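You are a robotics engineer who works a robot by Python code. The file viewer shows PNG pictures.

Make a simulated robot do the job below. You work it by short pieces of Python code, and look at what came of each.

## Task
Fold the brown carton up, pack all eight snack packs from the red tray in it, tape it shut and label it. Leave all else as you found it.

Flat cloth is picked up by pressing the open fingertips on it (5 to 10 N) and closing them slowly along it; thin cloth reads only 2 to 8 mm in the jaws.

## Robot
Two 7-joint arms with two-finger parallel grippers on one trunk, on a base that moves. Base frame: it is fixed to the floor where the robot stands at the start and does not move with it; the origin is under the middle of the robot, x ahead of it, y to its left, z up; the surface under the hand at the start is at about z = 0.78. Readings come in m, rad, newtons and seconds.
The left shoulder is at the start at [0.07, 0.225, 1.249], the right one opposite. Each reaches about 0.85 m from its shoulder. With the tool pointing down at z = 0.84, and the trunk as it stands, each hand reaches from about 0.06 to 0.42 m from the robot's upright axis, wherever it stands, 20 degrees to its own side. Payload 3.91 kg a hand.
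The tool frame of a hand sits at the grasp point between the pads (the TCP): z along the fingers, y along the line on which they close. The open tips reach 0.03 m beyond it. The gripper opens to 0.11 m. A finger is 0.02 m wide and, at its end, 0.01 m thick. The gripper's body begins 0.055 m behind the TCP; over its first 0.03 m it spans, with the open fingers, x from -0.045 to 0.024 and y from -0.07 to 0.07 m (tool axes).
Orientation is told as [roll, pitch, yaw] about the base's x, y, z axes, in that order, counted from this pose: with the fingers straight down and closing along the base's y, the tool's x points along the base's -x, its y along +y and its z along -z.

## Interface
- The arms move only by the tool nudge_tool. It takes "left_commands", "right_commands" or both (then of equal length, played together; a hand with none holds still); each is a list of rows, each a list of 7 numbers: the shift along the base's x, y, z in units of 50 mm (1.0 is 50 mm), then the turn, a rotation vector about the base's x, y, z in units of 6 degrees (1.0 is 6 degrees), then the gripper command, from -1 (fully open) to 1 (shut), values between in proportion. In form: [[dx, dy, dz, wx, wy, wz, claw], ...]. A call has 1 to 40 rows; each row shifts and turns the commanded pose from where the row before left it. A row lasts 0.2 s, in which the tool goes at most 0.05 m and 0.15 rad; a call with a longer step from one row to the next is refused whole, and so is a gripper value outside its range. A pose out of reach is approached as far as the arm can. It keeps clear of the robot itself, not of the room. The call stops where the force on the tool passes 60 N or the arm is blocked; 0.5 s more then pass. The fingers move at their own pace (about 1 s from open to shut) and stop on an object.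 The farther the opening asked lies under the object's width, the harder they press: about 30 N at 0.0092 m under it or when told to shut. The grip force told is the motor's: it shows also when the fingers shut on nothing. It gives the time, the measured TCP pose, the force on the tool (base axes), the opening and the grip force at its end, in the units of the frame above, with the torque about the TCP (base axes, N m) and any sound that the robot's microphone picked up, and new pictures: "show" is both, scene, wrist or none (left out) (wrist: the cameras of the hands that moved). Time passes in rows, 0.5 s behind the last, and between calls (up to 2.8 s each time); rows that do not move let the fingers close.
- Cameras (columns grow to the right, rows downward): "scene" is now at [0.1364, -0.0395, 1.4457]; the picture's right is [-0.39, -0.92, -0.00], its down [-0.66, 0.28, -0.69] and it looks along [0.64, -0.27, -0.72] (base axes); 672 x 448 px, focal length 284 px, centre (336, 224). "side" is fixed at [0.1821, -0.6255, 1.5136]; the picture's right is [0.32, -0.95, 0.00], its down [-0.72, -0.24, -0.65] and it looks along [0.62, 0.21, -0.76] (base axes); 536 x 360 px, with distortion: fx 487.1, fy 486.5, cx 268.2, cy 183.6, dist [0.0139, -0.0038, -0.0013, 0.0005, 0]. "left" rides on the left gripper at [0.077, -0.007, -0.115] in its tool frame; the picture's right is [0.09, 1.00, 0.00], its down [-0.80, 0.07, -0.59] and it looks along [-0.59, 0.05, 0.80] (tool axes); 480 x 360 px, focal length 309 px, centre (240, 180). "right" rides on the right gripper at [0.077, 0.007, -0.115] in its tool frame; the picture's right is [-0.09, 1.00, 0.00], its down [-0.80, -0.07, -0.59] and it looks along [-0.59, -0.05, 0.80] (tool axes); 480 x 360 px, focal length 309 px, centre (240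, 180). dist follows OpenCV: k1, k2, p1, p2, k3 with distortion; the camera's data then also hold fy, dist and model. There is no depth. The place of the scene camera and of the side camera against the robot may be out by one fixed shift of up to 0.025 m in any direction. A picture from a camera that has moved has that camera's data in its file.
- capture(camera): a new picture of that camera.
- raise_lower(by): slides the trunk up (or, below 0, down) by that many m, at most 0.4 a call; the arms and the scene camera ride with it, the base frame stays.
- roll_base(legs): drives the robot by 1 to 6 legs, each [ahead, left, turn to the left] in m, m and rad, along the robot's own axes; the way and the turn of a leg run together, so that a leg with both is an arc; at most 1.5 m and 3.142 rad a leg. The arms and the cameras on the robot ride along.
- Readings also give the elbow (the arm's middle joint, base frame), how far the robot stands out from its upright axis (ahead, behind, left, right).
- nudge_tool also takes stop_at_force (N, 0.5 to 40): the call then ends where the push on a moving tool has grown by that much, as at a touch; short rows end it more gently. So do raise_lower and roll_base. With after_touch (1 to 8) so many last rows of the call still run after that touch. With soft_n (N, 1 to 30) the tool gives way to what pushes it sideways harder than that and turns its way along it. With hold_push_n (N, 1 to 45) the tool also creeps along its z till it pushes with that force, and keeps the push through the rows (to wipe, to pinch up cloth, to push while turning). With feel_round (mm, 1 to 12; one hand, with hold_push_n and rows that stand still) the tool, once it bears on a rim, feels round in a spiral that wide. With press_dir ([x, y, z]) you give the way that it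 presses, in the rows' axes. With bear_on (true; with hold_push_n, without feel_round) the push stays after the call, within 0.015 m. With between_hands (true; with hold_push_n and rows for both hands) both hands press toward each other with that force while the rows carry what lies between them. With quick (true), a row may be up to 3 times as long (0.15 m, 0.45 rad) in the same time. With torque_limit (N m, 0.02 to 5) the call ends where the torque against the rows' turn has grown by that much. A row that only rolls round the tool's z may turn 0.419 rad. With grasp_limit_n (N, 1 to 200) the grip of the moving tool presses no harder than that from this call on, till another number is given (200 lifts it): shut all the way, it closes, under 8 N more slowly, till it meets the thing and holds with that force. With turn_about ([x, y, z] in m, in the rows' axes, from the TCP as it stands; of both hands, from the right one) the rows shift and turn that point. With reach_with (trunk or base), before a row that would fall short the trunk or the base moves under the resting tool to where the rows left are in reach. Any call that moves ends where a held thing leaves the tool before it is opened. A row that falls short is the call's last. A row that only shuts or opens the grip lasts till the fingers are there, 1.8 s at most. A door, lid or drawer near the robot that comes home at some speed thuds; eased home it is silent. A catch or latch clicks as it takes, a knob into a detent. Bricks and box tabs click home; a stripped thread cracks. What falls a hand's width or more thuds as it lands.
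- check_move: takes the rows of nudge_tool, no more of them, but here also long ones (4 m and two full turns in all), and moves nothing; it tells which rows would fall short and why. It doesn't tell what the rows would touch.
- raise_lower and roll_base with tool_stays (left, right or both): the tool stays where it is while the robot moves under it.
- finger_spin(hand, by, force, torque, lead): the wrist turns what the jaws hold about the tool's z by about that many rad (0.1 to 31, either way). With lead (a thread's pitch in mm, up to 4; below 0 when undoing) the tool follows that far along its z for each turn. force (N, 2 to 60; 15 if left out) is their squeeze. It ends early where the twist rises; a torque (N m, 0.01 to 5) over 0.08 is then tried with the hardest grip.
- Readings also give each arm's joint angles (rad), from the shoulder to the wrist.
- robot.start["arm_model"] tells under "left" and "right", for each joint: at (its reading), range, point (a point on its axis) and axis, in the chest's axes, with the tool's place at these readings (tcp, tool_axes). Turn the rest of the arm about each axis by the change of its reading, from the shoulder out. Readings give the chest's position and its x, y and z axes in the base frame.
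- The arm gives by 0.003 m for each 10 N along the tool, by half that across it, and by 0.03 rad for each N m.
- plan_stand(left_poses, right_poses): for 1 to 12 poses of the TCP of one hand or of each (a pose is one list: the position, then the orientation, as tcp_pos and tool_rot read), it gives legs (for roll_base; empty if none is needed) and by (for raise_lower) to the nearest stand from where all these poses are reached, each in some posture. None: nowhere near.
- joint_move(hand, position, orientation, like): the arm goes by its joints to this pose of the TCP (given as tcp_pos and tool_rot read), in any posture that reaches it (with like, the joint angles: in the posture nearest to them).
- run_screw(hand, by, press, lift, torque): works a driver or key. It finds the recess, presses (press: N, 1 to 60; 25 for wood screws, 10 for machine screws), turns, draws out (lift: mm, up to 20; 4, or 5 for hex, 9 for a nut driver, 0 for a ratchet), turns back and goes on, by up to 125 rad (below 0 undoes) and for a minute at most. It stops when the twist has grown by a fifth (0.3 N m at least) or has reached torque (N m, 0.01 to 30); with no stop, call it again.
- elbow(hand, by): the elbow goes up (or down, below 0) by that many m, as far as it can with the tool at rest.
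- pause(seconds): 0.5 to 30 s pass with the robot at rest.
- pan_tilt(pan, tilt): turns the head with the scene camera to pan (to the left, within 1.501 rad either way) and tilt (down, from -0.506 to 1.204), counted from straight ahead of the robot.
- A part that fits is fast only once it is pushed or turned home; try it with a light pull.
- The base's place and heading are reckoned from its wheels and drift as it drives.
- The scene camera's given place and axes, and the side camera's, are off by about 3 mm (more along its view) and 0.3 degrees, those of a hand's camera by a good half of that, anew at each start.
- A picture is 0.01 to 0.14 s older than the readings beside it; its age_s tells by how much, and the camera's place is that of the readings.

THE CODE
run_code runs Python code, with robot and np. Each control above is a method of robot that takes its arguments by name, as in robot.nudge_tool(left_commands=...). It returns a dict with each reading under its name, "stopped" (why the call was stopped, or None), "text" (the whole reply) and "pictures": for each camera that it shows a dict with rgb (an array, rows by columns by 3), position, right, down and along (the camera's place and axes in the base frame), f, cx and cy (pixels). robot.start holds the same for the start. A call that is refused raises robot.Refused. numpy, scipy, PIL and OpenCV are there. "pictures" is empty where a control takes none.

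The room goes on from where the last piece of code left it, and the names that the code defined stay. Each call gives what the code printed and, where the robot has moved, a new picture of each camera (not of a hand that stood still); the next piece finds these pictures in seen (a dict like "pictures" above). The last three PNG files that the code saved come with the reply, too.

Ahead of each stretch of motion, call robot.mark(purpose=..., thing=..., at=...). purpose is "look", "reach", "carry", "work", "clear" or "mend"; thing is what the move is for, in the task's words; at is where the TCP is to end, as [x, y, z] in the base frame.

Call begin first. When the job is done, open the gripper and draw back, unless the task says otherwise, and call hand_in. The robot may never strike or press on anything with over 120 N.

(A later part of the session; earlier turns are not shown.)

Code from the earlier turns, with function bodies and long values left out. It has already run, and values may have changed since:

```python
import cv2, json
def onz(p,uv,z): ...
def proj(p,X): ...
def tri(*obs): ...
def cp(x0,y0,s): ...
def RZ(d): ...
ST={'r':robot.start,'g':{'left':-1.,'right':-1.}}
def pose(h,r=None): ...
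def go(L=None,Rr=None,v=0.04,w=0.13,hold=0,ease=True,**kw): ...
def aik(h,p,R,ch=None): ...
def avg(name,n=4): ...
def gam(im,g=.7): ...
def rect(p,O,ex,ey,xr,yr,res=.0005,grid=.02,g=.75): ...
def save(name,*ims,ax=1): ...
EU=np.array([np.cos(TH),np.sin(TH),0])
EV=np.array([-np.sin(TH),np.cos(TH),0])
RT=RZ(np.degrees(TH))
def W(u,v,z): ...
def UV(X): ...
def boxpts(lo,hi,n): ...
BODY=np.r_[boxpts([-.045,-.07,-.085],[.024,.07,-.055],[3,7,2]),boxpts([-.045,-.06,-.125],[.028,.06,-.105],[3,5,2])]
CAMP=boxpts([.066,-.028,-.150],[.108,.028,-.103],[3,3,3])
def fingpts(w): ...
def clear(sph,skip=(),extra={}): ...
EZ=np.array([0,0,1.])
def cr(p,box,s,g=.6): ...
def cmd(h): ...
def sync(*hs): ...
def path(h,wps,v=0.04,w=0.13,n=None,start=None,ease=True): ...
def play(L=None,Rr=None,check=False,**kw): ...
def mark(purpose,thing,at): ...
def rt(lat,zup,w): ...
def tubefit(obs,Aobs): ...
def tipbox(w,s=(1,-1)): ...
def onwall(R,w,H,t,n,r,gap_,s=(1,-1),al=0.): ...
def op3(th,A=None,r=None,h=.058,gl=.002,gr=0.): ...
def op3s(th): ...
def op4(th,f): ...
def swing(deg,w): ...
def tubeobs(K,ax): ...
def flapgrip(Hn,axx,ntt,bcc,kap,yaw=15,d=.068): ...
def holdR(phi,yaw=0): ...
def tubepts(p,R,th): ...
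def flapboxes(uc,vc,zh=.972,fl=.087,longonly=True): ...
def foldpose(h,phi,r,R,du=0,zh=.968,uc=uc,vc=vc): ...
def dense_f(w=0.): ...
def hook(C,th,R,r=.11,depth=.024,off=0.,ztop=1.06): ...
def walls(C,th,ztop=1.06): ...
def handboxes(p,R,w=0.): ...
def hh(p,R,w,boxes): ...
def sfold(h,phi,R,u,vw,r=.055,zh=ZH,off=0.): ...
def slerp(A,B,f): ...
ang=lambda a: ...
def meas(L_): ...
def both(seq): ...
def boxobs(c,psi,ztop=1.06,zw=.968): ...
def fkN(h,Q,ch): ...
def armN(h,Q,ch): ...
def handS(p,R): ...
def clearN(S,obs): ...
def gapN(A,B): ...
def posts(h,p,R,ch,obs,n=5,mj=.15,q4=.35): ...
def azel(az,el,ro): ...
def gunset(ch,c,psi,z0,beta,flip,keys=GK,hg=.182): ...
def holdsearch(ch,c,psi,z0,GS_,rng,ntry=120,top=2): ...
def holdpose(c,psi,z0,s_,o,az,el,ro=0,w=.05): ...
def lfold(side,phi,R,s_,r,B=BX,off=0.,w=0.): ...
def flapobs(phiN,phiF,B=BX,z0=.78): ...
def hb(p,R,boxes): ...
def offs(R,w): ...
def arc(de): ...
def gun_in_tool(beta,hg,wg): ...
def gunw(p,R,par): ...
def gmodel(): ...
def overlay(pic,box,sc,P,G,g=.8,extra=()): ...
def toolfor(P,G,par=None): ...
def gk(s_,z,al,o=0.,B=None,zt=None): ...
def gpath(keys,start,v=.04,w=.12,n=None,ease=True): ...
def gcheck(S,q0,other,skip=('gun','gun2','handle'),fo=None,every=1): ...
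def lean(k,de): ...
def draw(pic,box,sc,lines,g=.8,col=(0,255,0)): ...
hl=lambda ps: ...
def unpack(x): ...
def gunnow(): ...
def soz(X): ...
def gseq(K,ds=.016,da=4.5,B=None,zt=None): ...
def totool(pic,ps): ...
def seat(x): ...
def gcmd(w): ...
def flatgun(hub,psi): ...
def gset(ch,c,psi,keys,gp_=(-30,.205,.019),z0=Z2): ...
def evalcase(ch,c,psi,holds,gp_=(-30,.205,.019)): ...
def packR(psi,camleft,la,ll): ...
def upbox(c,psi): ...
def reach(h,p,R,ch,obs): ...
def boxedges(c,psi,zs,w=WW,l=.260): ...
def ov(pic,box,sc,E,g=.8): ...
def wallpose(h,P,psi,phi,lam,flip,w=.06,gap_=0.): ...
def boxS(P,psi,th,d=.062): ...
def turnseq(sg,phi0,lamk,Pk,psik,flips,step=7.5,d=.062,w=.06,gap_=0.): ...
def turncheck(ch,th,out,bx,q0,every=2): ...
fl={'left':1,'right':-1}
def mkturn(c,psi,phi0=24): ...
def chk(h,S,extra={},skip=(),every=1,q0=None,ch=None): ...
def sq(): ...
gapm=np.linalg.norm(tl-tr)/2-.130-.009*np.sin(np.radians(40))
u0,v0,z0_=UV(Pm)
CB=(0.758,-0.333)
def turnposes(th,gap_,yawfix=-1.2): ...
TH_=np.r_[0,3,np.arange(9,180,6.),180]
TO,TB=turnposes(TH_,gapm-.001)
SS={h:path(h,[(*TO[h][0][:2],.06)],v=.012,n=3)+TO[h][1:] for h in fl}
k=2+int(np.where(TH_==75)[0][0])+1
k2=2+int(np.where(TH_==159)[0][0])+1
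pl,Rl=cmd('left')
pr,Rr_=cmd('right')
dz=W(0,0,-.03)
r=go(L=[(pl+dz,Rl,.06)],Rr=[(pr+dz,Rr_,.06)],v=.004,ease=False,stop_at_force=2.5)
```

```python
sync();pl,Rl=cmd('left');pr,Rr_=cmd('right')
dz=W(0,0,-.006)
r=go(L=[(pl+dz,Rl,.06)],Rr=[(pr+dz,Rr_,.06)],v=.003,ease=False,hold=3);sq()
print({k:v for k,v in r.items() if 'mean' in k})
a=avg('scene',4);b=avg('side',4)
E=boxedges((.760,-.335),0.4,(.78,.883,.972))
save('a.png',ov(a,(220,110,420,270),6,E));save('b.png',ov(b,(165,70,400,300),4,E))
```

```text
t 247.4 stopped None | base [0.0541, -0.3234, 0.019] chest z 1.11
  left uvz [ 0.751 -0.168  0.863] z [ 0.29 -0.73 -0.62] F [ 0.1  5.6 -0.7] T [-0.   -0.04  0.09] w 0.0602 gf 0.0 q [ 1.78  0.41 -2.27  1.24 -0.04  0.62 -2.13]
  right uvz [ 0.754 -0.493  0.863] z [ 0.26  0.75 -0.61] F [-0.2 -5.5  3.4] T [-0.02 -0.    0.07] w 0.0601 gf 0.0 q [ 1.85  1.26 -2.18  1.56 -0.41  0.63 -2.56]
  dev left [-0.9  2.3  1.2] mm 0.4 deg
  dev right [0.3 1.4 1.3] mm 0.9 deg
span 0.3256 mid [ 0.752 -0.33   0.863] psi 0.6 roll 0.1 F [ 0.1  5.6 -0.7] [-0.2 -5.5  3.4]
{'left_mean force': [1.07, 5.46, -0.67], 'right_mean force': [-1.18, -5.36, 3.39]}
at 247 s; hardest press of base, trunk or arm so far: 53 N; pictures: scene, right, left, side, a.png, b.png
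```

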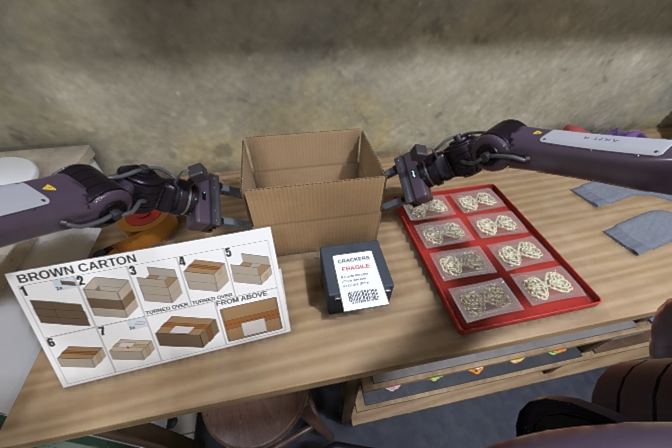

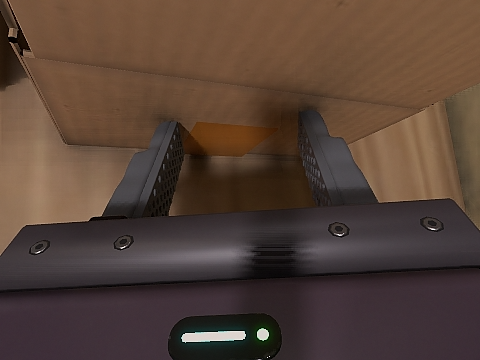

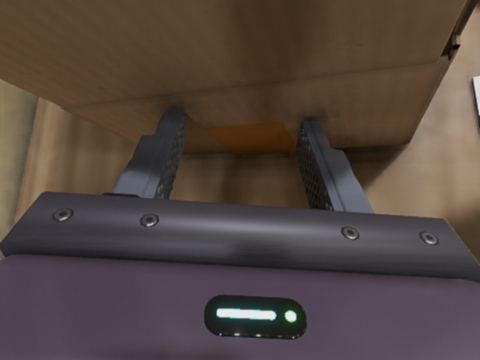

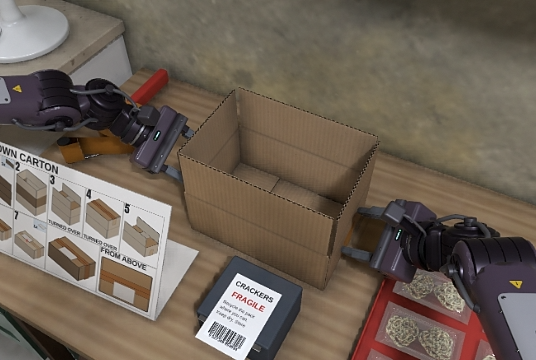

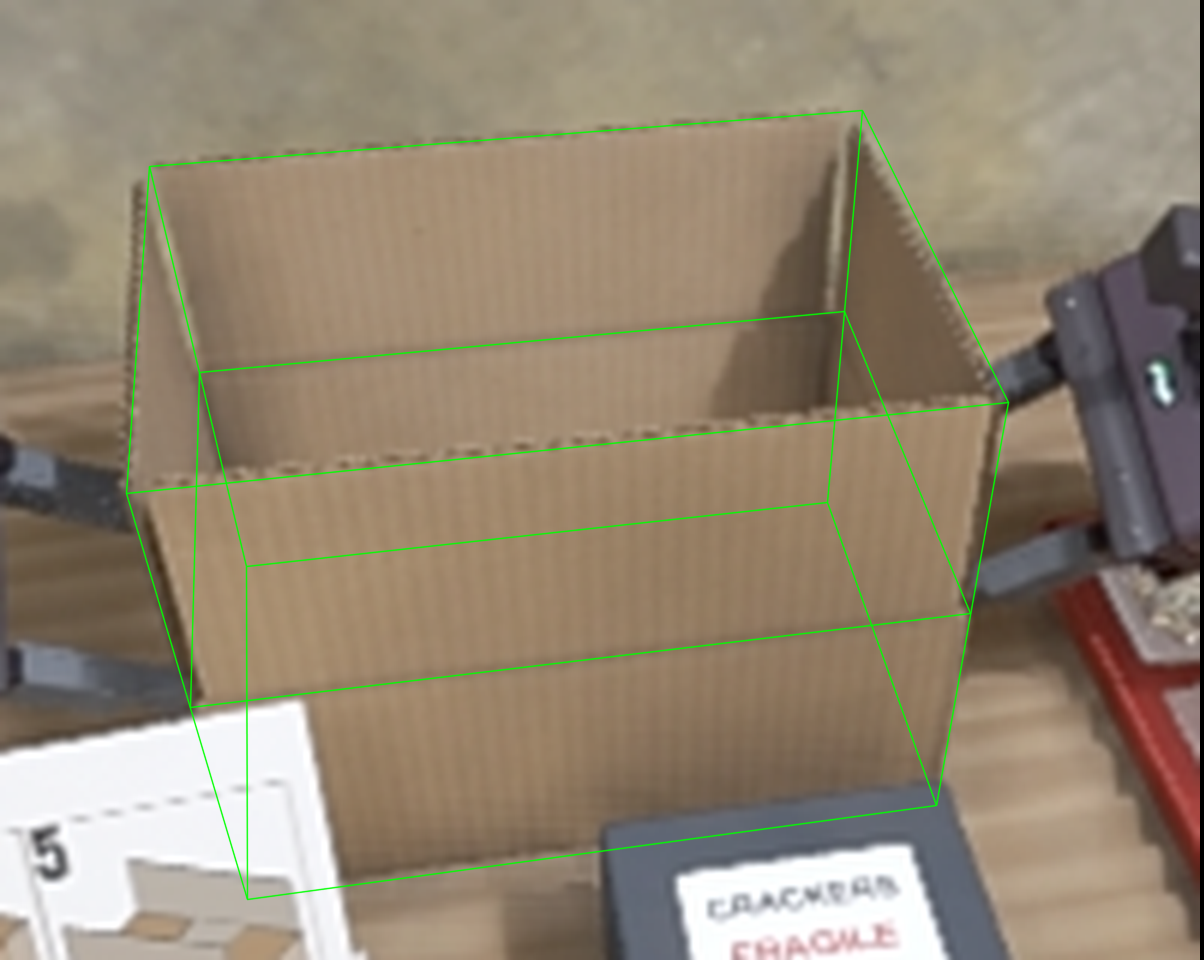

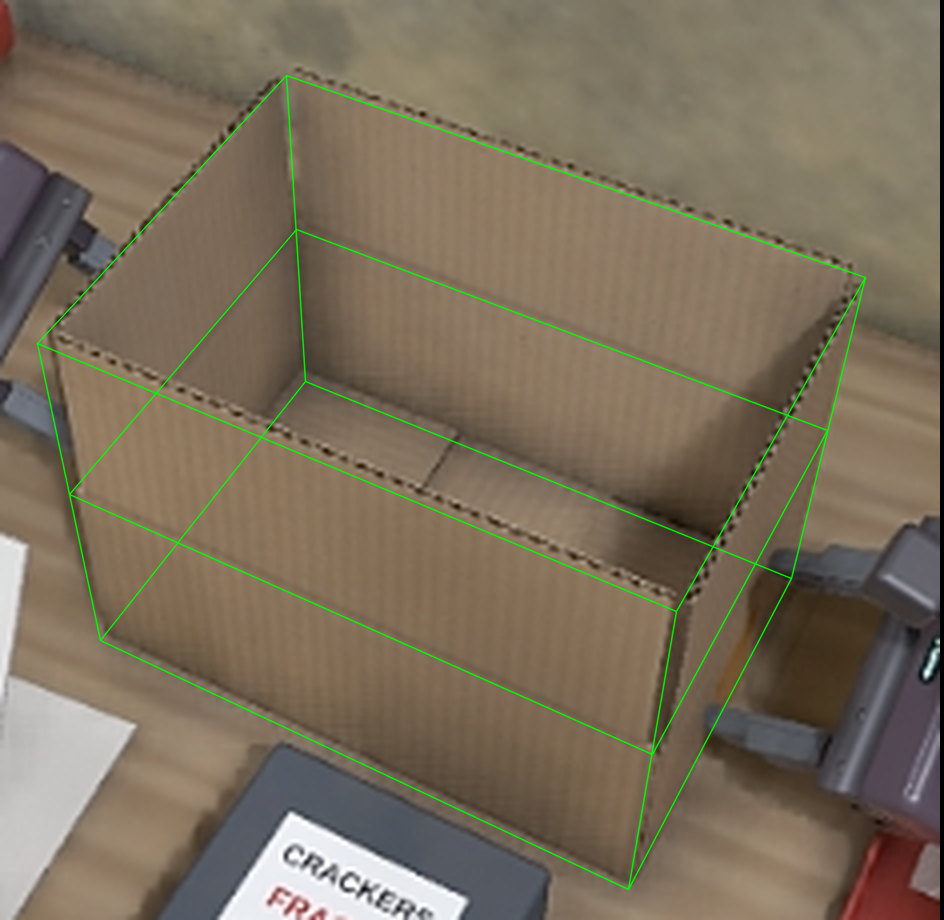

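```python
def topview(pic,z,u0,u1,v0,v1,sc=2000,g=.8):
    """rows: u from u1 (top) to u0; columns: v from v1 (left) to v0"""
    us=u1-(np.arange(int((u1-u0)*sc))+.5)/sc;vs=v1-(np.arange(int((v1-v0)*sc))+.5)/sc
    U,V=np.meshgrid(us,vs,indexing='ij');X=U[...,None]*EU+V[...,None]*EV+z*EZ-np.array(pic['position'])
    d=X@np.array(pic['along']);x=X@np.array(pic['right'])/d;y=X@np.array(pic['down'])/d
    if 'dist' in pic:
        k1,k2,p1,p2,k3=pic['dist'];r2=x*x+y*y;f_=1+k1*r2+k2*r2*r2
        x,y=x*f_+2*p1*x*y+p2*(r2+2*x*x),y*f_+p1*(r2+2*y*y)+2*p2*x*y
    mx=x*pic['f']+pic['cx']+OFFP;my=y*pic.get('fy',pic['f'])+pic['cy']+OFFP
    return cv2.remap(gam(pic['rgb'],g),mx.astype(np.float32),my.astype(np.float32),cv2.INTER_CUBIC)
X=W(.6,-.7,.796);OFFP=0
d_=X-np.array(a['position']);print(proj(a,X),(d_@a['right'])/(d_@a['along'])*a['f']+a['cx'],(d_@a['down'])/(d_@a['along'])*a['f']+a['cy'])
```

```text
[487.398 250.033] 487.3977966047581 250.03308769940958
at 247 s; hardest press of base, trunk or arm so far: 53 N; pictures: none, as the robot has not moved
```

```python
a=avg('scene',8)
im=rect(a,W(0,0,.796),-EV,EU,(.52,.88),(.42,.83),res=.0004,grid=.02)
save('a.png',im)
```

```text
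at 247 s; hardest press of base, trunk or arm so far: 53 N; pictures: a.png
```

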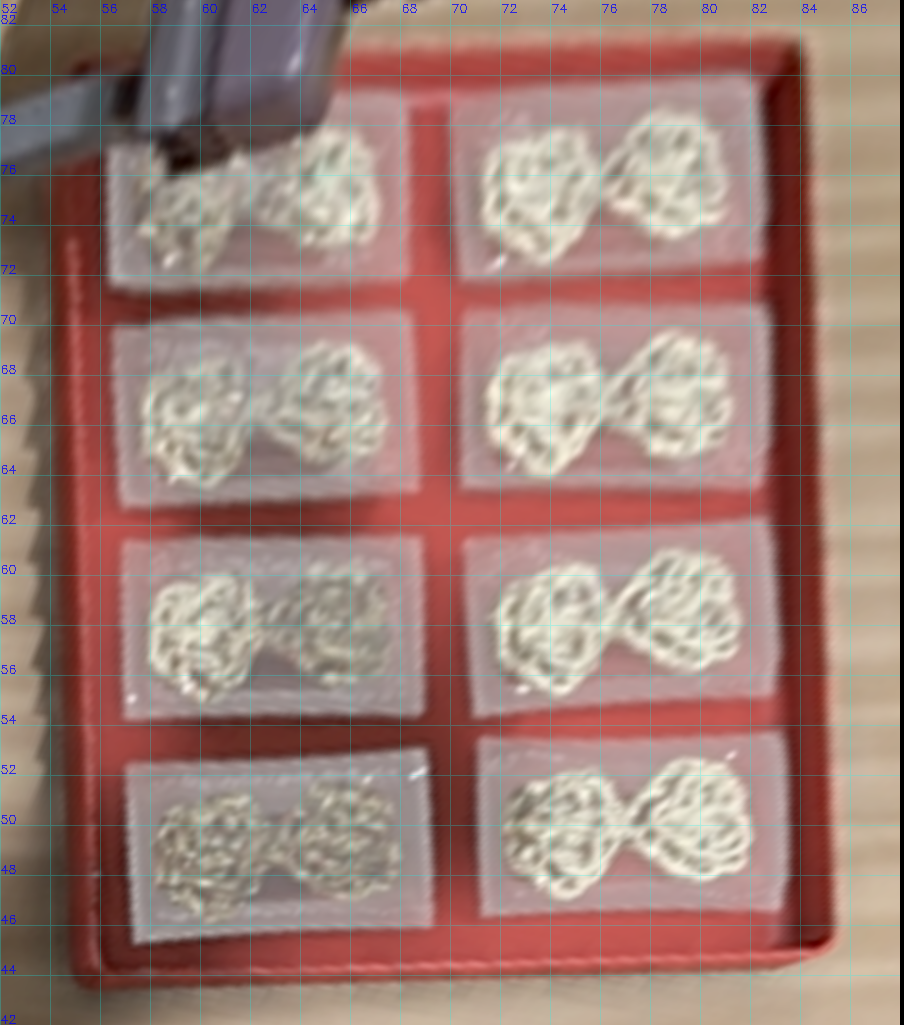

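```python
PKS={'L1':(.754,-.6236,1.4),'L2':(.6666,-.6264,3.1),'L3':(.5789,-.6296,.9),'L4':(.492,-.632,3.1),'R1':(.7594,-.7635,3.7),'R2':(.6712,-.7665,1.3),'R3':(.5833,-.7689,4.4),'R4':(.5003,-.7731,1.2)}
BP={'c':(.762,-.334),'psi':.5}
def pickpose(k,ll=0,zt=.79,ds=.005,do=0,la=0):
    u,v,ps=PKS[k];R=packR(ps,True,la,ll);M=RT@RZ(ps)
    return W(u,v,zt)+ds*M[:,1]+do*M[:,0]-.03*R[:,2],R
sync();pl,Rl=cmd('left');pr,Rr_=cmd('right')
pp,Rp=pickpose('L3',zt=.835)
WL=[(pl+W(0,.03,.005),Rl,.06),(pl+W(0,.045,.04),Rl,.06)]
WR=[(pr+W(0,-.03,.005),Rr_,.06),(W(.71,-.60,.90),slerp(Rr_,Rp,.4),.07),(pp+W(.02,0,.025),slerp(Rr_,Rp,.9),.077),(pp,Rp,.077)]
n=len(path('right',WR));SL=path('left',WL,n=6);SR=path('right',WR,n=n)
UB=upbox(BP['c'],BP['psi'])
chk('left',SL,UB,every=5);chk('right',SR,UB);
```

```text
l 0 [ 0.751 -0.161  0.864] [ 1.8   0.43 -2.27  1.27 -0.04  0.63 -2.13] e0.000 (0.013, 'leftw')
l 5 [ 0.751 -0.123  0.903] [ 1.89  0.5  -2.29  1.28 -0.07  0.71 -2.13] e0.000 (0.051, 'leftw')
r 0 [ 0.754 -0.511  0.865] [ 1.88  1.29 -2.19  1.54 -0.44  0.66 -2.59] e0.000 (0.017, 'rightw')
r 1 [ 0.745 -0.539  0.874] [ 1.98  1.33 -2.22  1.55 -0.6   0.66 -2.66] e0.000 (0.032, 'tray')
r 2 [ 0.732 -0.562  0.884] [ 2.09  1.36 -2.24  1.57 -0.81  0.6  -2.71] e0.000 (0.039, 'tray')
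r 3 [ 0.718 -0.586  0.894] [ 2.18  1.38 -2.25  1.58 -1.01  0.54 -2.76] e0.000 (0.05, 'tray')
r 4 [ 0.698 -0.603  0.899] [ 2.25  1.41 -2.25  1.62 -1.16  0.45 -2.77] e0.000 (0.056, 'tray')
r 5 [ 0.671 -0.609  0.896] [ 2.3   1.44 -2.24  1.71 -1.29  0.35 -2.73] e0.000 (0.055, 'tray')
r 6 [ 0.643 -0.615  0.894] [ 2.34  1.47 -2.24  1.8  -1.4   0.25 -2.67] e0.000 (0.055, 'tray')
r 7 [ 0.615 -0.621  0.891] [ 2.29  1.46 -2.24  1.86 -1.4   0.17 -2.59] e0.027 (0.036, 'tray')
r 8 [ 0.59  -0.625  0.879] [ 2.29  1.52 -2.24  1.97 -1.4   0.07 -2.51] e0.052 (0.025, 'tray')
r 9 [ 0.579 -0.625  0.865] [ 2.17  1.45 -2.24  1.96 -1.4   0.04 -2.46] e0.043 (-0.001, 'tray')
at 247 s; hardest press of base, trunk or arm so far: 53 N; pictures: none, as the robot has not moved
```

```python
play(SL,SR,check=True)
for k_,ll,la in(('L3',0,0),('L3',15,0),('L4',0,0),('L4',15,0),('R4',0,0),('R4',15,0),('R1',0,0),('R2',0,0),('L1',15,0)):
    p,R=pickpose(k_,ll,la=la);Q,m,E=aik('right',p,R);o=np.argsort(E[:,2])
    print(k_,ll,len(Q),'best margin %.2f'%m.max(),Q[np.argmax(m)].round(2),'elbow z range',E[:,2].min().round(2),E[:,2].max().round(2),'best elbow',UV(E[np.argmax(m)]))
```

```text
every row is in reach
L3 0 17 best margin 0.47 [-0.34  2.06 -0.05  2.04 -0.97  0.23 -2.33] elbow z range 1.12 1.32 best elbow [ 0.366 -0.747  1.236]
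L3 15 28 best margin 0.53 [-0.13  2.03 -0.35  1.96 -0.76  0.46 -2.47] elbow z range 1.11 1.32 best elbow [ 0.338 -0.76   1.234]
L4 0 13 best margin 0.20 [ 0.39  1.93 -0.68  2.32 -1.13  0.07 -2.41] elbow z range 1.13 1.35 best elbow [ 0.285 -0.786  1.204]
L4 15 25 best margin 0.32 [ 0.96  1.93 -1.23  2.19 -1.13  0.27 -2.67] elbow z range 1.08 1.34 best elbow [ 0.239 -0.798  1.168]
R4 0 32 best margin 0.42 [ 2.46  0.37  2.14  2.04  0.44  0.39 -2.2 ] elbow z range 1.12 1.33 best elbow [ 0.452 -0.586  1.311]
R4 15 34 best margin 0.55 [ 2.29  0.5   2.01  1.82  0.92  0.55 -2.07] elbow z range 1.17 1.31 best elbow [ 0.475 -0.618  1.266]
R1 0 75 best margin 0.34 [ 1.82  0.41  2.2   0.86  1.13  0.62 -1.2 ] elbow z range 0.91 1.22 best elbow [ 0.532 -0.58   1.159]
R2 0 47 best margin 0.36 [ 2.    0.26  2.15  1.42  0.94  0.49 -1.53] elbow z range 1.12 1.27 best elbow [ 0.525 -0.539  1.214]
L1 15 41 best margin 0.24 [ 1.9   0.26  2.32  1.08  1.22  0.54 -1.09] elbow z range 1.1 1.24 best elbow [ 0.535 -0.534  1.185]
at 247 s; hardest press of base, trunk or arm so far: 53 N; pictures: scene, side
```

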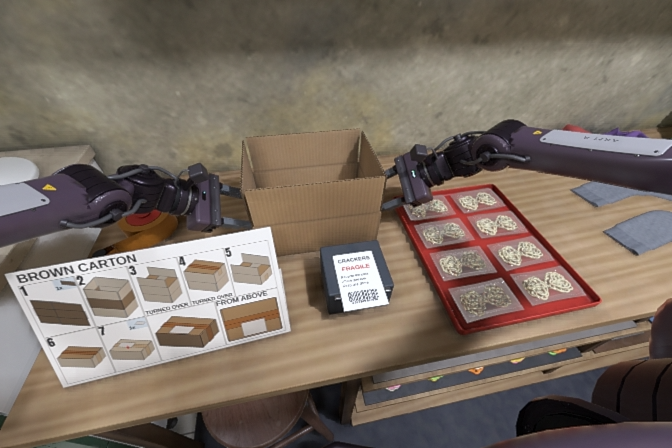

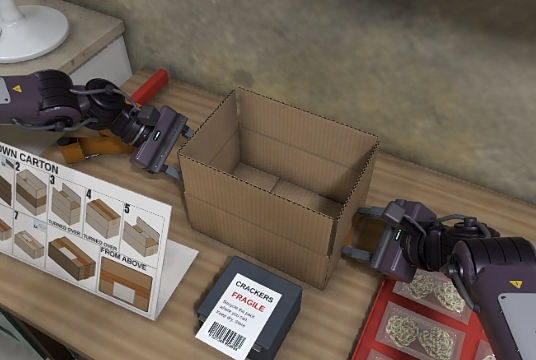

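```python
pp,Rp=pickpose('L3',ll=5,zt=.835,ds=.012)
WR=[(pr+W(0,-.03,.005),Rr_,.06),(W(.71,-.60,.90),slerp(Rr_,Rp,.4),.07),(pp+W(.02,0,.025),slerp(Rr_,Rp,.9),.077),(pp,Rp,.077)]
SR=path('right',WR)
mark('reach','snack pack',pickpose('L3',5,ds=.012)[0])
r=play(SL,SR+[SR[-1]])
rr=avg('right',3)
def packE(k,z=.796):
    u,v,ps=PKS[k];M=RT@RZ(ps);return np.array([W(u,v,z)+sx*.0355*M[:,0]+sy*.06*M[:,1] for sx,sy in((1,1),(1,-1),(-1,-1),(-1,1),(1,1))])
save('a.png',ov(rr,(0,0,480,360),2.5,[packE(k) for k in('L2','L3','L4')]))
```

```text
t 250.5 stopped None | base [0.0542, -0.3233, 0.019] chest z 1.1122
  left uvz [ 0.75  -0.129  0.904] z [ 0.28 -0.73 -0.62] F [-0.5  0.3  0. ] T [ 0.01 -0.05  0.03] w 0.0598 gf 0.0 q [ 1.84  0.5  -2.21  1.26 -0.15  0.72 -2.2 ]
  right uvz [ 0.579 -0.616  0.864] z [-0.    0.09 -1.  ] F [-0.5 -0.3  0.5] T [ 0.01  0.01 -0.02] w 0.0767 gf 0.1 q [ 2.56  1.49 -2.54  1.98 -1.5   0.14 -2.5 ]
  dev left [-0.5 -5.9  0.6] mm 0.5 deg
  dev right [-0.2  3.7 -0.7] mm 0.1 deg
at 250 s; hardest press of base, trunk or arm so far: 53 N; pictures: scene, right, left, side, a.png
```

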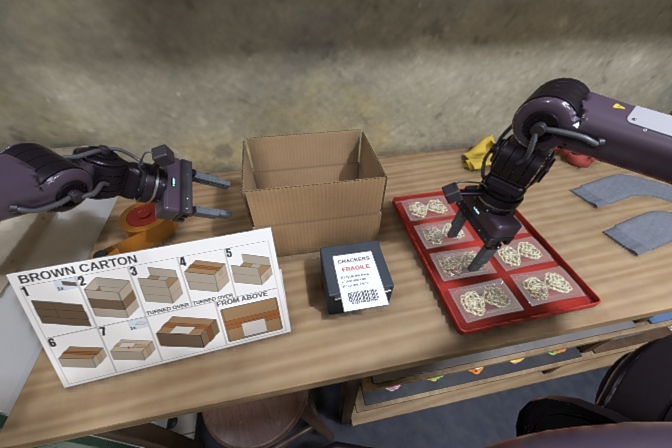

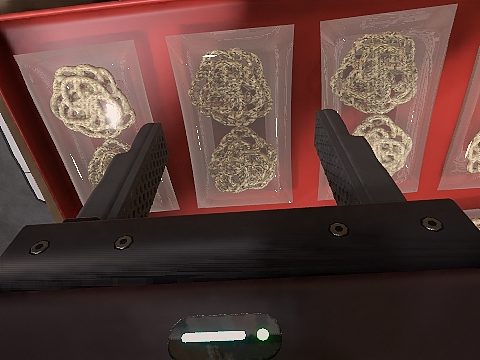

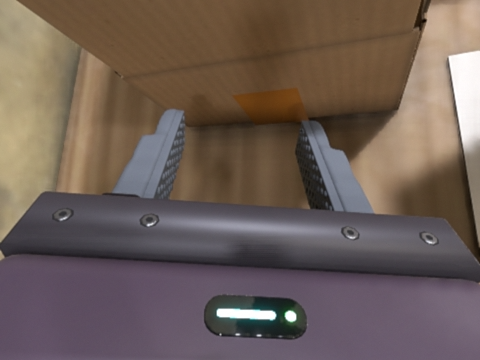

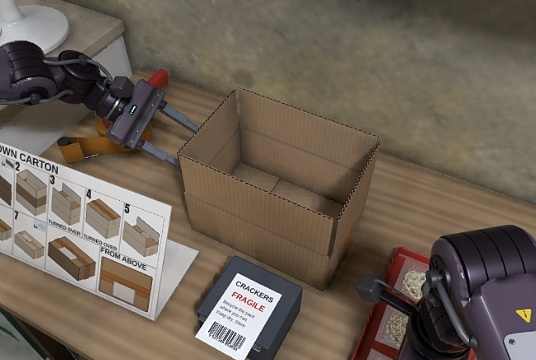

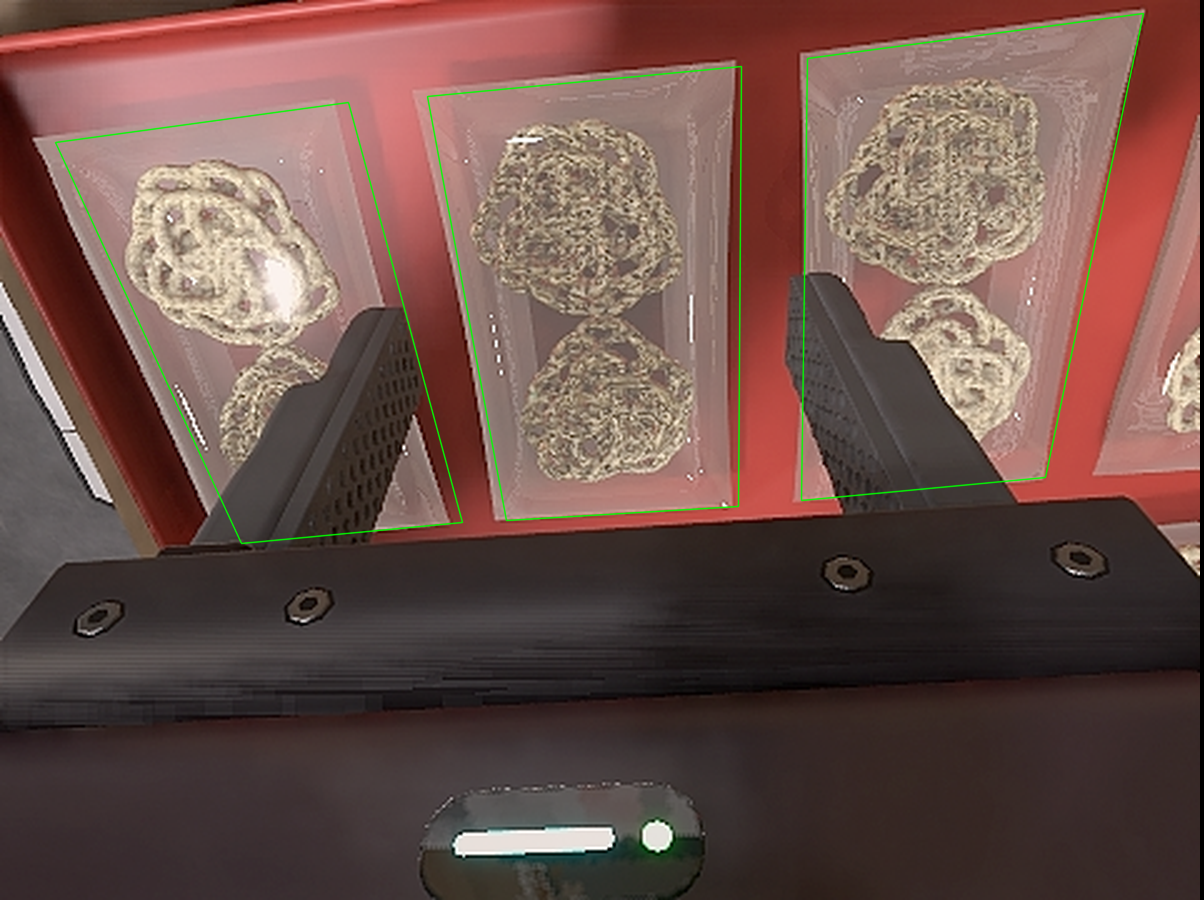

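```python
C=cp(0,0,2.5);p,R=pose('right');w_=ST['r']['right_grip_width']
for sy in(1,-1):
    for x_ in(.01,.007):
        X=p+R@np.array([x_,sy*w_/2,.03]);print(sy,x_,(proj(rr,X)+.5)*2.5)
cs=[(413,90),(737,61),(735,508),(497,520)]
for z in(.796,.80):
    Q=np.array([UV(onz(rr,C(*x),z)) for x in cs]);print(z,Q.mean(0).round(4),[round(np.linalg.norm(Q[i]-Q[i-1]),4) for i in range(4)])
# triangulate with the scene map
for x,(px,py) in zip(cs,[(125,719),(123,541),(423,537),(425,714)]):
    X=W(.83-(py)*.0004,-(.52+px*.0004),.796);print(UV(tri((rr,C(*x)),(a,proj(a,X)))[0]))
```

```text
1 0.01 [780.654 272.449]
1 0.007 [779.894 286.229]
-1 0.01 [407.025 302.3  ]
-1 0.007 [410.399 315.409]
0.796 [ 0.577 -0.629  0.796] [np.float64(0.1212), np.float64(0.0729), np.float64(0.122), np.float64(0.0729)]
0.8 [ 0.577 -0.627  0.8  ] [np.float64(0.1186), np.float64(0.0714), np.float64(0.1194), np.float64(0.0714)]
[ 0.541 -0.568  0.799]
[ 0.612 -0.568  0.798]
[ 0.614 -0.688  0.797]
[ 0.542 -0.687  0.8  ]
at 250 s; hardest press of base, trunk or arm so far: 53 N; pictures: none, as the robot has not moved
```

```python
pc,Rc=cmd('right');pm=pose('right')[0];print(UV(pc),UV(pm))
tgt=pickpose('L3',ll=5,zt=.788,ds=.012,do=-.002)[0];off=pc-pm
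r=go(Rr=[(tgt+off+W(0,0,.03),Rp,.077),(tgt+off,Rp,.077)],v=.005,ease=False,stop_at_force=3)
rr=avg('right',2);save('a.png',cr(rr,(0,0,480,300),2.5,.8))
```

```text
[ 0.579 -0.62   0.865] [ 0.579 -0.616  0.864]
t 253.6 stopped None | base [0.0541, -0.3234, 0.019] chest z 1.1149
  left uvz [ 0.75  -0.129  0.904] z [ 0.29 -0.73 -0.62] F [ 0.1 -0.7  0.5] T [-0.02 -0.01 -0.03] w 0.0598 gf 0.1 q [ 1.84  0.5  -2.21  1.26 -0.15  0.72 -2.2 ]
  right uvz [ 0.574 -0.623  0.82 ] z [-0.    0.08 -1.  ] F [0.3 0.1 0. ] T [ 0.01  0.04 -0.02] w 0.0767 gf 0.1 q [ 2.14  1.54 -2.25  1.96 -1.39  0.05 -2.54]
  dev right [-2.7  0.5  1. ] mm 0.2 deg
at 254 s; hardest press of base, trunk or arm so far: 53 N; pictures: scene, right, side, a.png
```

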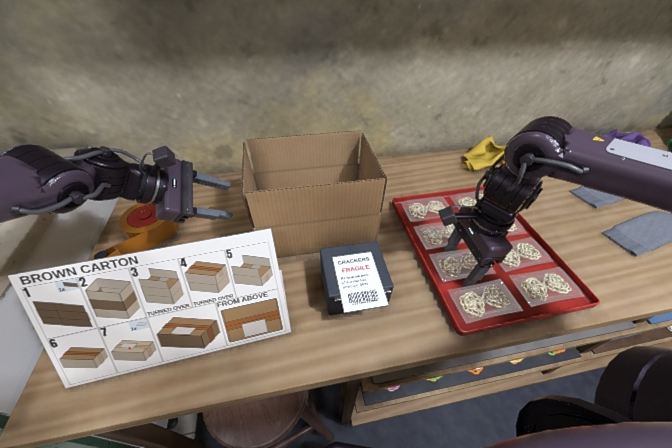

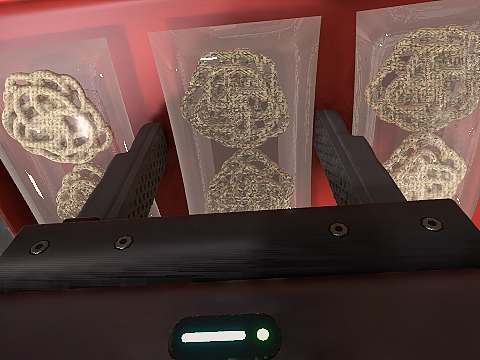

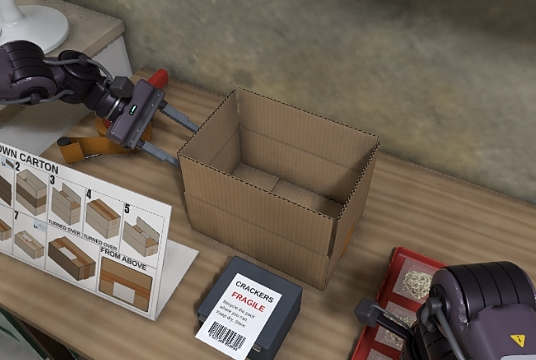

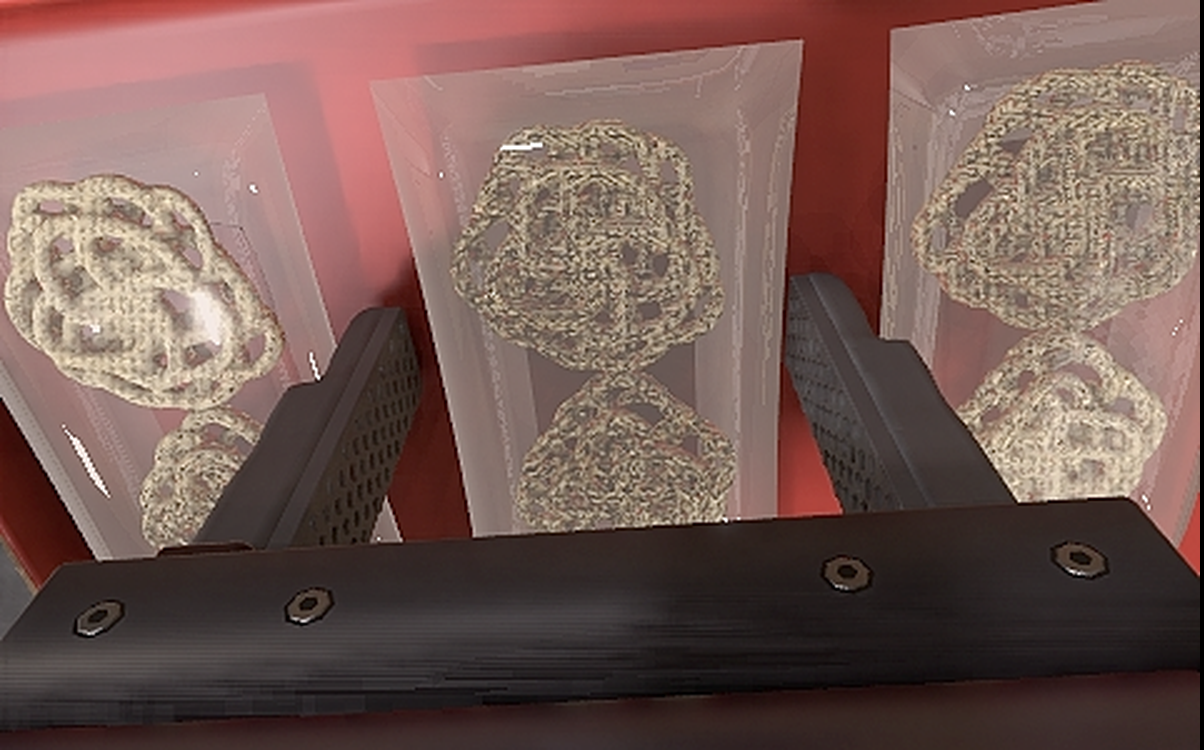

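```python
pc,Rc=cmd('right')
r=play(None,[(pc,Rc,1.0)],grasp_limit_n=8)
rr=avg('right',2);save('a.png',cr(rr,(0,0,480,300),2.5,.8))
```

```text
t 255.0 stopped None | base [0.0542, -0.3233, 0.019] chest z 1.1149
  left uvz [ 0.75  -0.128  0.904] z [ 0.29 -0.73 -0.62] F [-0.1 -0.  -0.2] T [ 0.06  0.   -0.01] w 0.0598 gf 0.1 q [ 1.84  0.5  -2.21  1.26 -0.15  0.72 -2.2 ]
  right uvz [ 0.574 -0.624  0.82 ] z [-0.01  0.08 -1.  ] F [-0.1 -0.   0.4] T [0.01 0.   0.01] w 0.0689 gf 7.8 q [ 2.14  1.53 -2.25  1.95 -1.4   0.05 -2.54]
  dev right [-2.6  0.4  1.4] mm 0.3 deg
at 255 s; hardest press of base, trunk or arm so far: 53 N; pictures: scene, right, side, a.png
```

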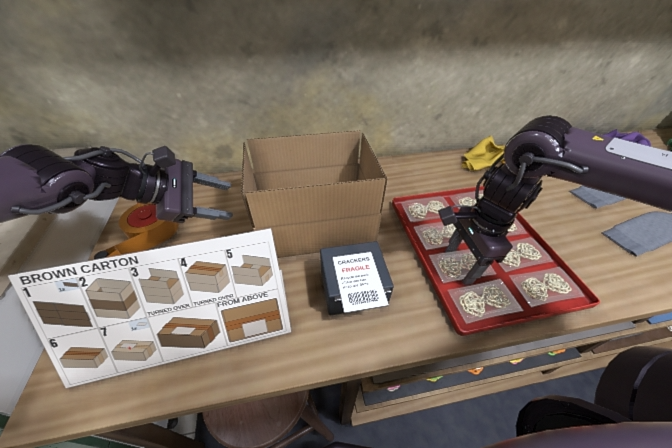

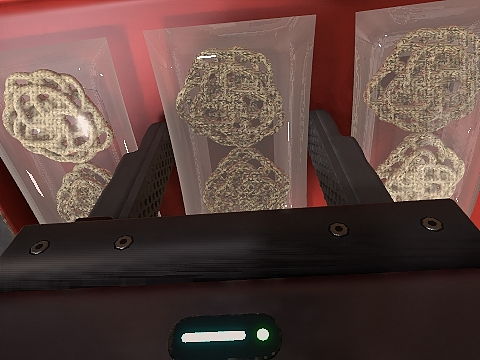

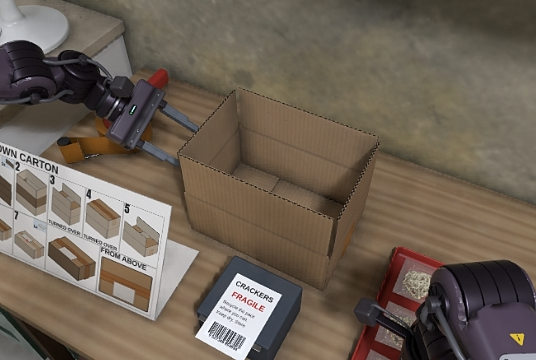

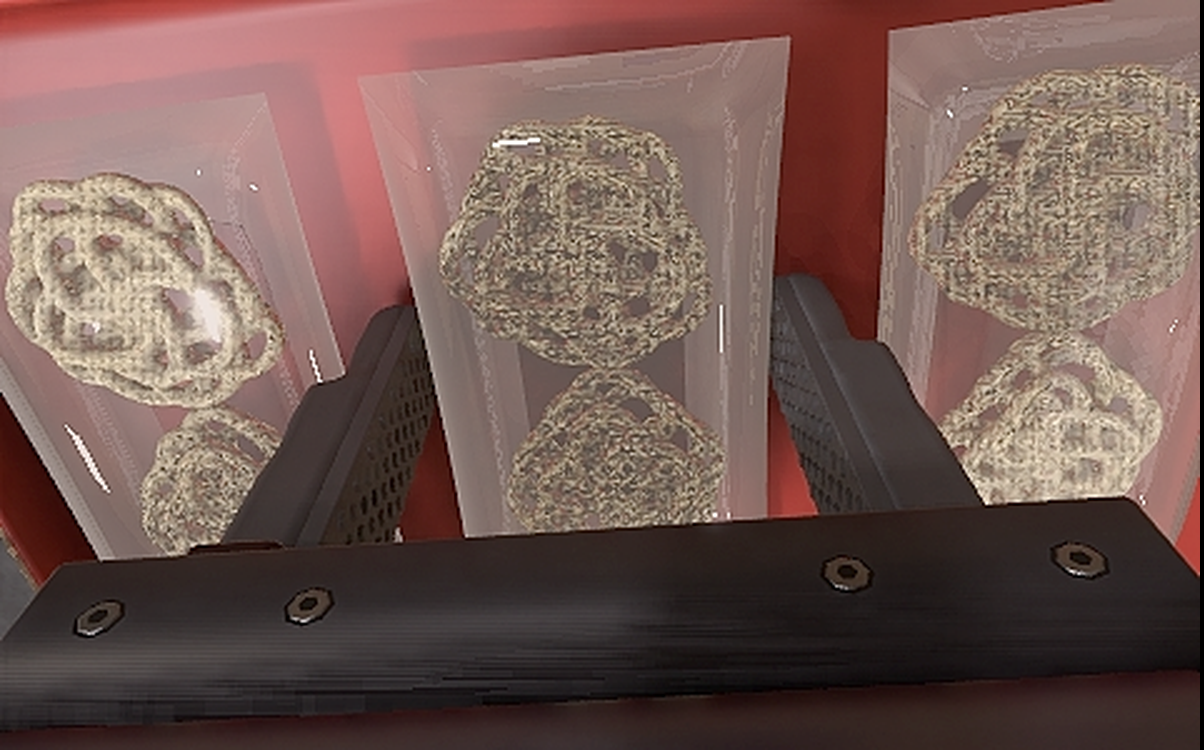

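```python
PT=.030
def packpts(ds=.012,ll=5,zt=.006):
    """pack corners in the tool frame"""
    R=packR(0,True,0,ll);M=RT;c=W(0,0,PT/2-zt)-ds*M[:,1]+.03*R[:,2]
    return np.array([c+sx*.035*M[:,0]+sy*.06*M[:,1]+sz*PT/2*EZ for sx in(1,-1) for sy in(1,-1) for sz in(1,-1)])@R
def thickf(w): return np.concatenate([boxpts([-.011,min(s*w/2,s*(w/2+.018)),-.055],[.011,max(s*w/2,s*(w/2+.018)),.008],[2,2,5]) for s in(1,-1)])
def placepose(s_,o,zlow,la,ll,ds,B=None):
    """s_: the pack's centre along the box, o: fingertips' middle across it, zlow: pack's lowest point"""
    B=B or BP;M=RT@RZ(B['psi']);R=packR(B['psi'],True,la,ll)
    p=W(*B['c'],0)+(s_+ds)*M[:,1]+o*M[:,0]-.03*R[:,2];p[2]=zlow-(packpts(ds,ll)@R.T)[:,2].min()
    return p,R
def inbox(p,R,w,ds=None,ll=5,B=None):
    """margins to far, near, left, right walls"""
    B=B or BP;M=RT@RZ(B['psi']);X=np.r_[BODY,CAMP,fingpts(w),thickf(w)]
    t=np.linspace(0,2*np.pi,24);X=np.r_[X,np.concatenate([np.c_[r_*np.cos(t),r_*np.sin(t),z_+0*t] for z_,r_ in((-.135,.043),(-.16,.046),(-.19,.054))])]
    if ds is not None: X=np.r_[X,packpts(ds,ll)]
    X=(X@R.T+p-W(*B['c'],0))@M;X=X[X[:,2]<.976]
    if not len(X): return None
    return np.round([.0875-X[:,0].max(),.0875+X[:,0].min(),.127-X[:,1].max(),.127+X[:,1].min()],3)
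for zl,s_,o in((.97,-.045,.02),(.93,-.05,.03),(.88,-.05,.032),(.83,-.052,.033),(.80,-.06,.037),(.787,-.063,.039)):
    p,R=placepose(s_,o,zl,17,5,.012);print(zl,UV(p),inbox(p,R,.07,.012))
def carrypath(top,via=True):
    p,R=cmd('right');T,RT_=top;u,v,z=UV(p)
    m1=W(u+(UV(T)[0]-u)*.08,v+(UV(T)[1]-v)*.03,z+.07)
    m2=W(u+(UV(T)[0]-u)*.4,min(-.565,v+(UV(T)[1]-v)*.3),1.0)
    m3=W(u+(UV(T)[0]-u)*.72,-.52,1.06)
    return [(p+W(0,0,.03),R,0.),(m1,slerp(R,RT_,.1),0.),(m2,slerp(R,RT_,.5),0.),(m3,slerp(R,RT_,.8),0.),(T+W(0,-.04,.015),RT_,0.),(T,RT_,0.)]
top=placepose(-.04,.015,.995,17,5,.012)
S=path('right',carrypath(top),v=.042)
UB=upbox(BP['c'],BP['psi'])
for x in S: print(UV(x[0]),clear(np.c_[np.r_[packpts(),BODY,CAMP]@x[1].T+x[0],np.zeros(8+len(BODY)+len(CAMP))],('tray','table'),UB))
play(None,S,check=True);
```

```text
0.97 [ 0.774 -0.37   1.015] [0.099 0.063 0.112 0.022]
0.93 [ 0.784 -0.374  0.975] [0.013 0.056 0.117 0.017]
0.88 [ 0.786 -0.374  0.925] [0.011 0.027 0.117 0.017]
0.83 [ 0.787 -0.376  0.875] [0.01  0.018 0.071 0.015]
0.8 [ 0.791 -0.384  0.845] [0.006 0.021 0.079 0.007]
0.787 [ 0.793 -0.387  0.832] [0.004 0.023 0.082 0.004]
[ 0.577 -0.624  0.838] (0.091, 'near')
[ 0.587 -0.619  0.876] (0.083, 'near')
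[ 0.604 -0.606  0.91 ] (0.082, 'near')
[ 0.622 -0.592  0.942] (0.076, 'rightw')
[ 0.64  -0.577  0.974] (0.06, 'rightw')
[ 0.659 -0.561  1.005] (0.045, 'rightw')
[ 0.684 -0.543  1.03 ] (0.036, 'near')
[ 0.709 -0.524  1.054] (0.042, 'near')
[ 0.728 -0.492  1.059] (0.05, 'rightw')
[ 0.745 -0.456  1.057] (0.062, 'near')
[ 0.761 -0.42   1.055] (0.049, 'rightw')
[ 0.769 -0.383  1.047] (0.034, 'rightw')
[ 0.769 -0.365  1.04 ] (0.037, 'rightw')
every row is in reach
at 255 s; hardest press of base, trunk or arm so far: 53 N; pictures: scene, side
```

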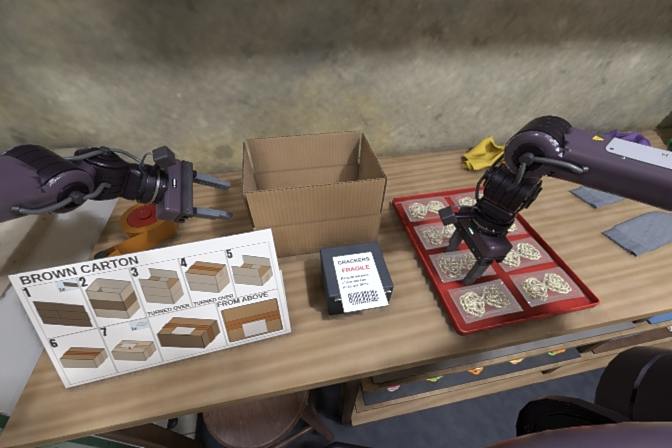

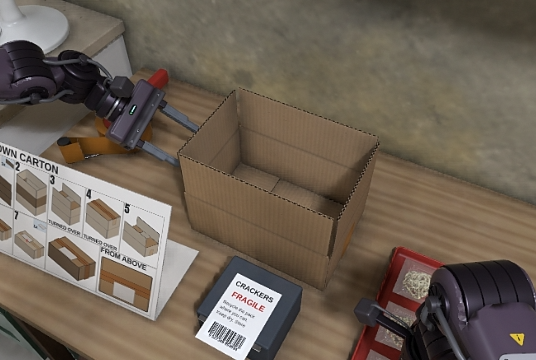

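```python
mark('carry','snack pack',placepose(-.063,.039,.787,17,5,.012)[0])
r=play(None,S+[S[-1]])
rr=avg('right',2);b=avg('side',2);a=avg('scene',2)
E=boxedges(BP['c'],BP['psi'],(.787,.883,.972),.177,.256)
save('a.png',ov(rr,(0,0,480,360),2.5,E));save('b.png',ov(b,(165,20,440,300),3.5,E))
```

```text
t 258.1 stopped None | base [0.0543, -0.3232, 0.019] chest z 1.1133
  left uvz [ 0.75  -0.129  0.904] z [ 0.29 -0.73 -0.62] F [-0.  -0.5  0.1] T [-0.02 -0.02 -0.02] w 0.0598 gf 0.1 q [ 1.84  0.5  -2.21  1.26 -0.15  0.71 -2.2 ]
  right uvz [ 0.766 -0.366  1.039] z [ 0.29  0.09 -0.95] F [ 0.4 -0.1 -0.3] T [-0.03  0.   -0.01] w 0.0689 gf 8.3 q [ 2.29  0.51 -2.13  1.4  -1.25  0.42 -2.09]
  dev right [-2.9 -1.  -0.7] mm 0.4 deg
at 258 s; hardest press of base, trunk or arm so far: 53 N; pictures: scene, right, side, a.png, b.png
```

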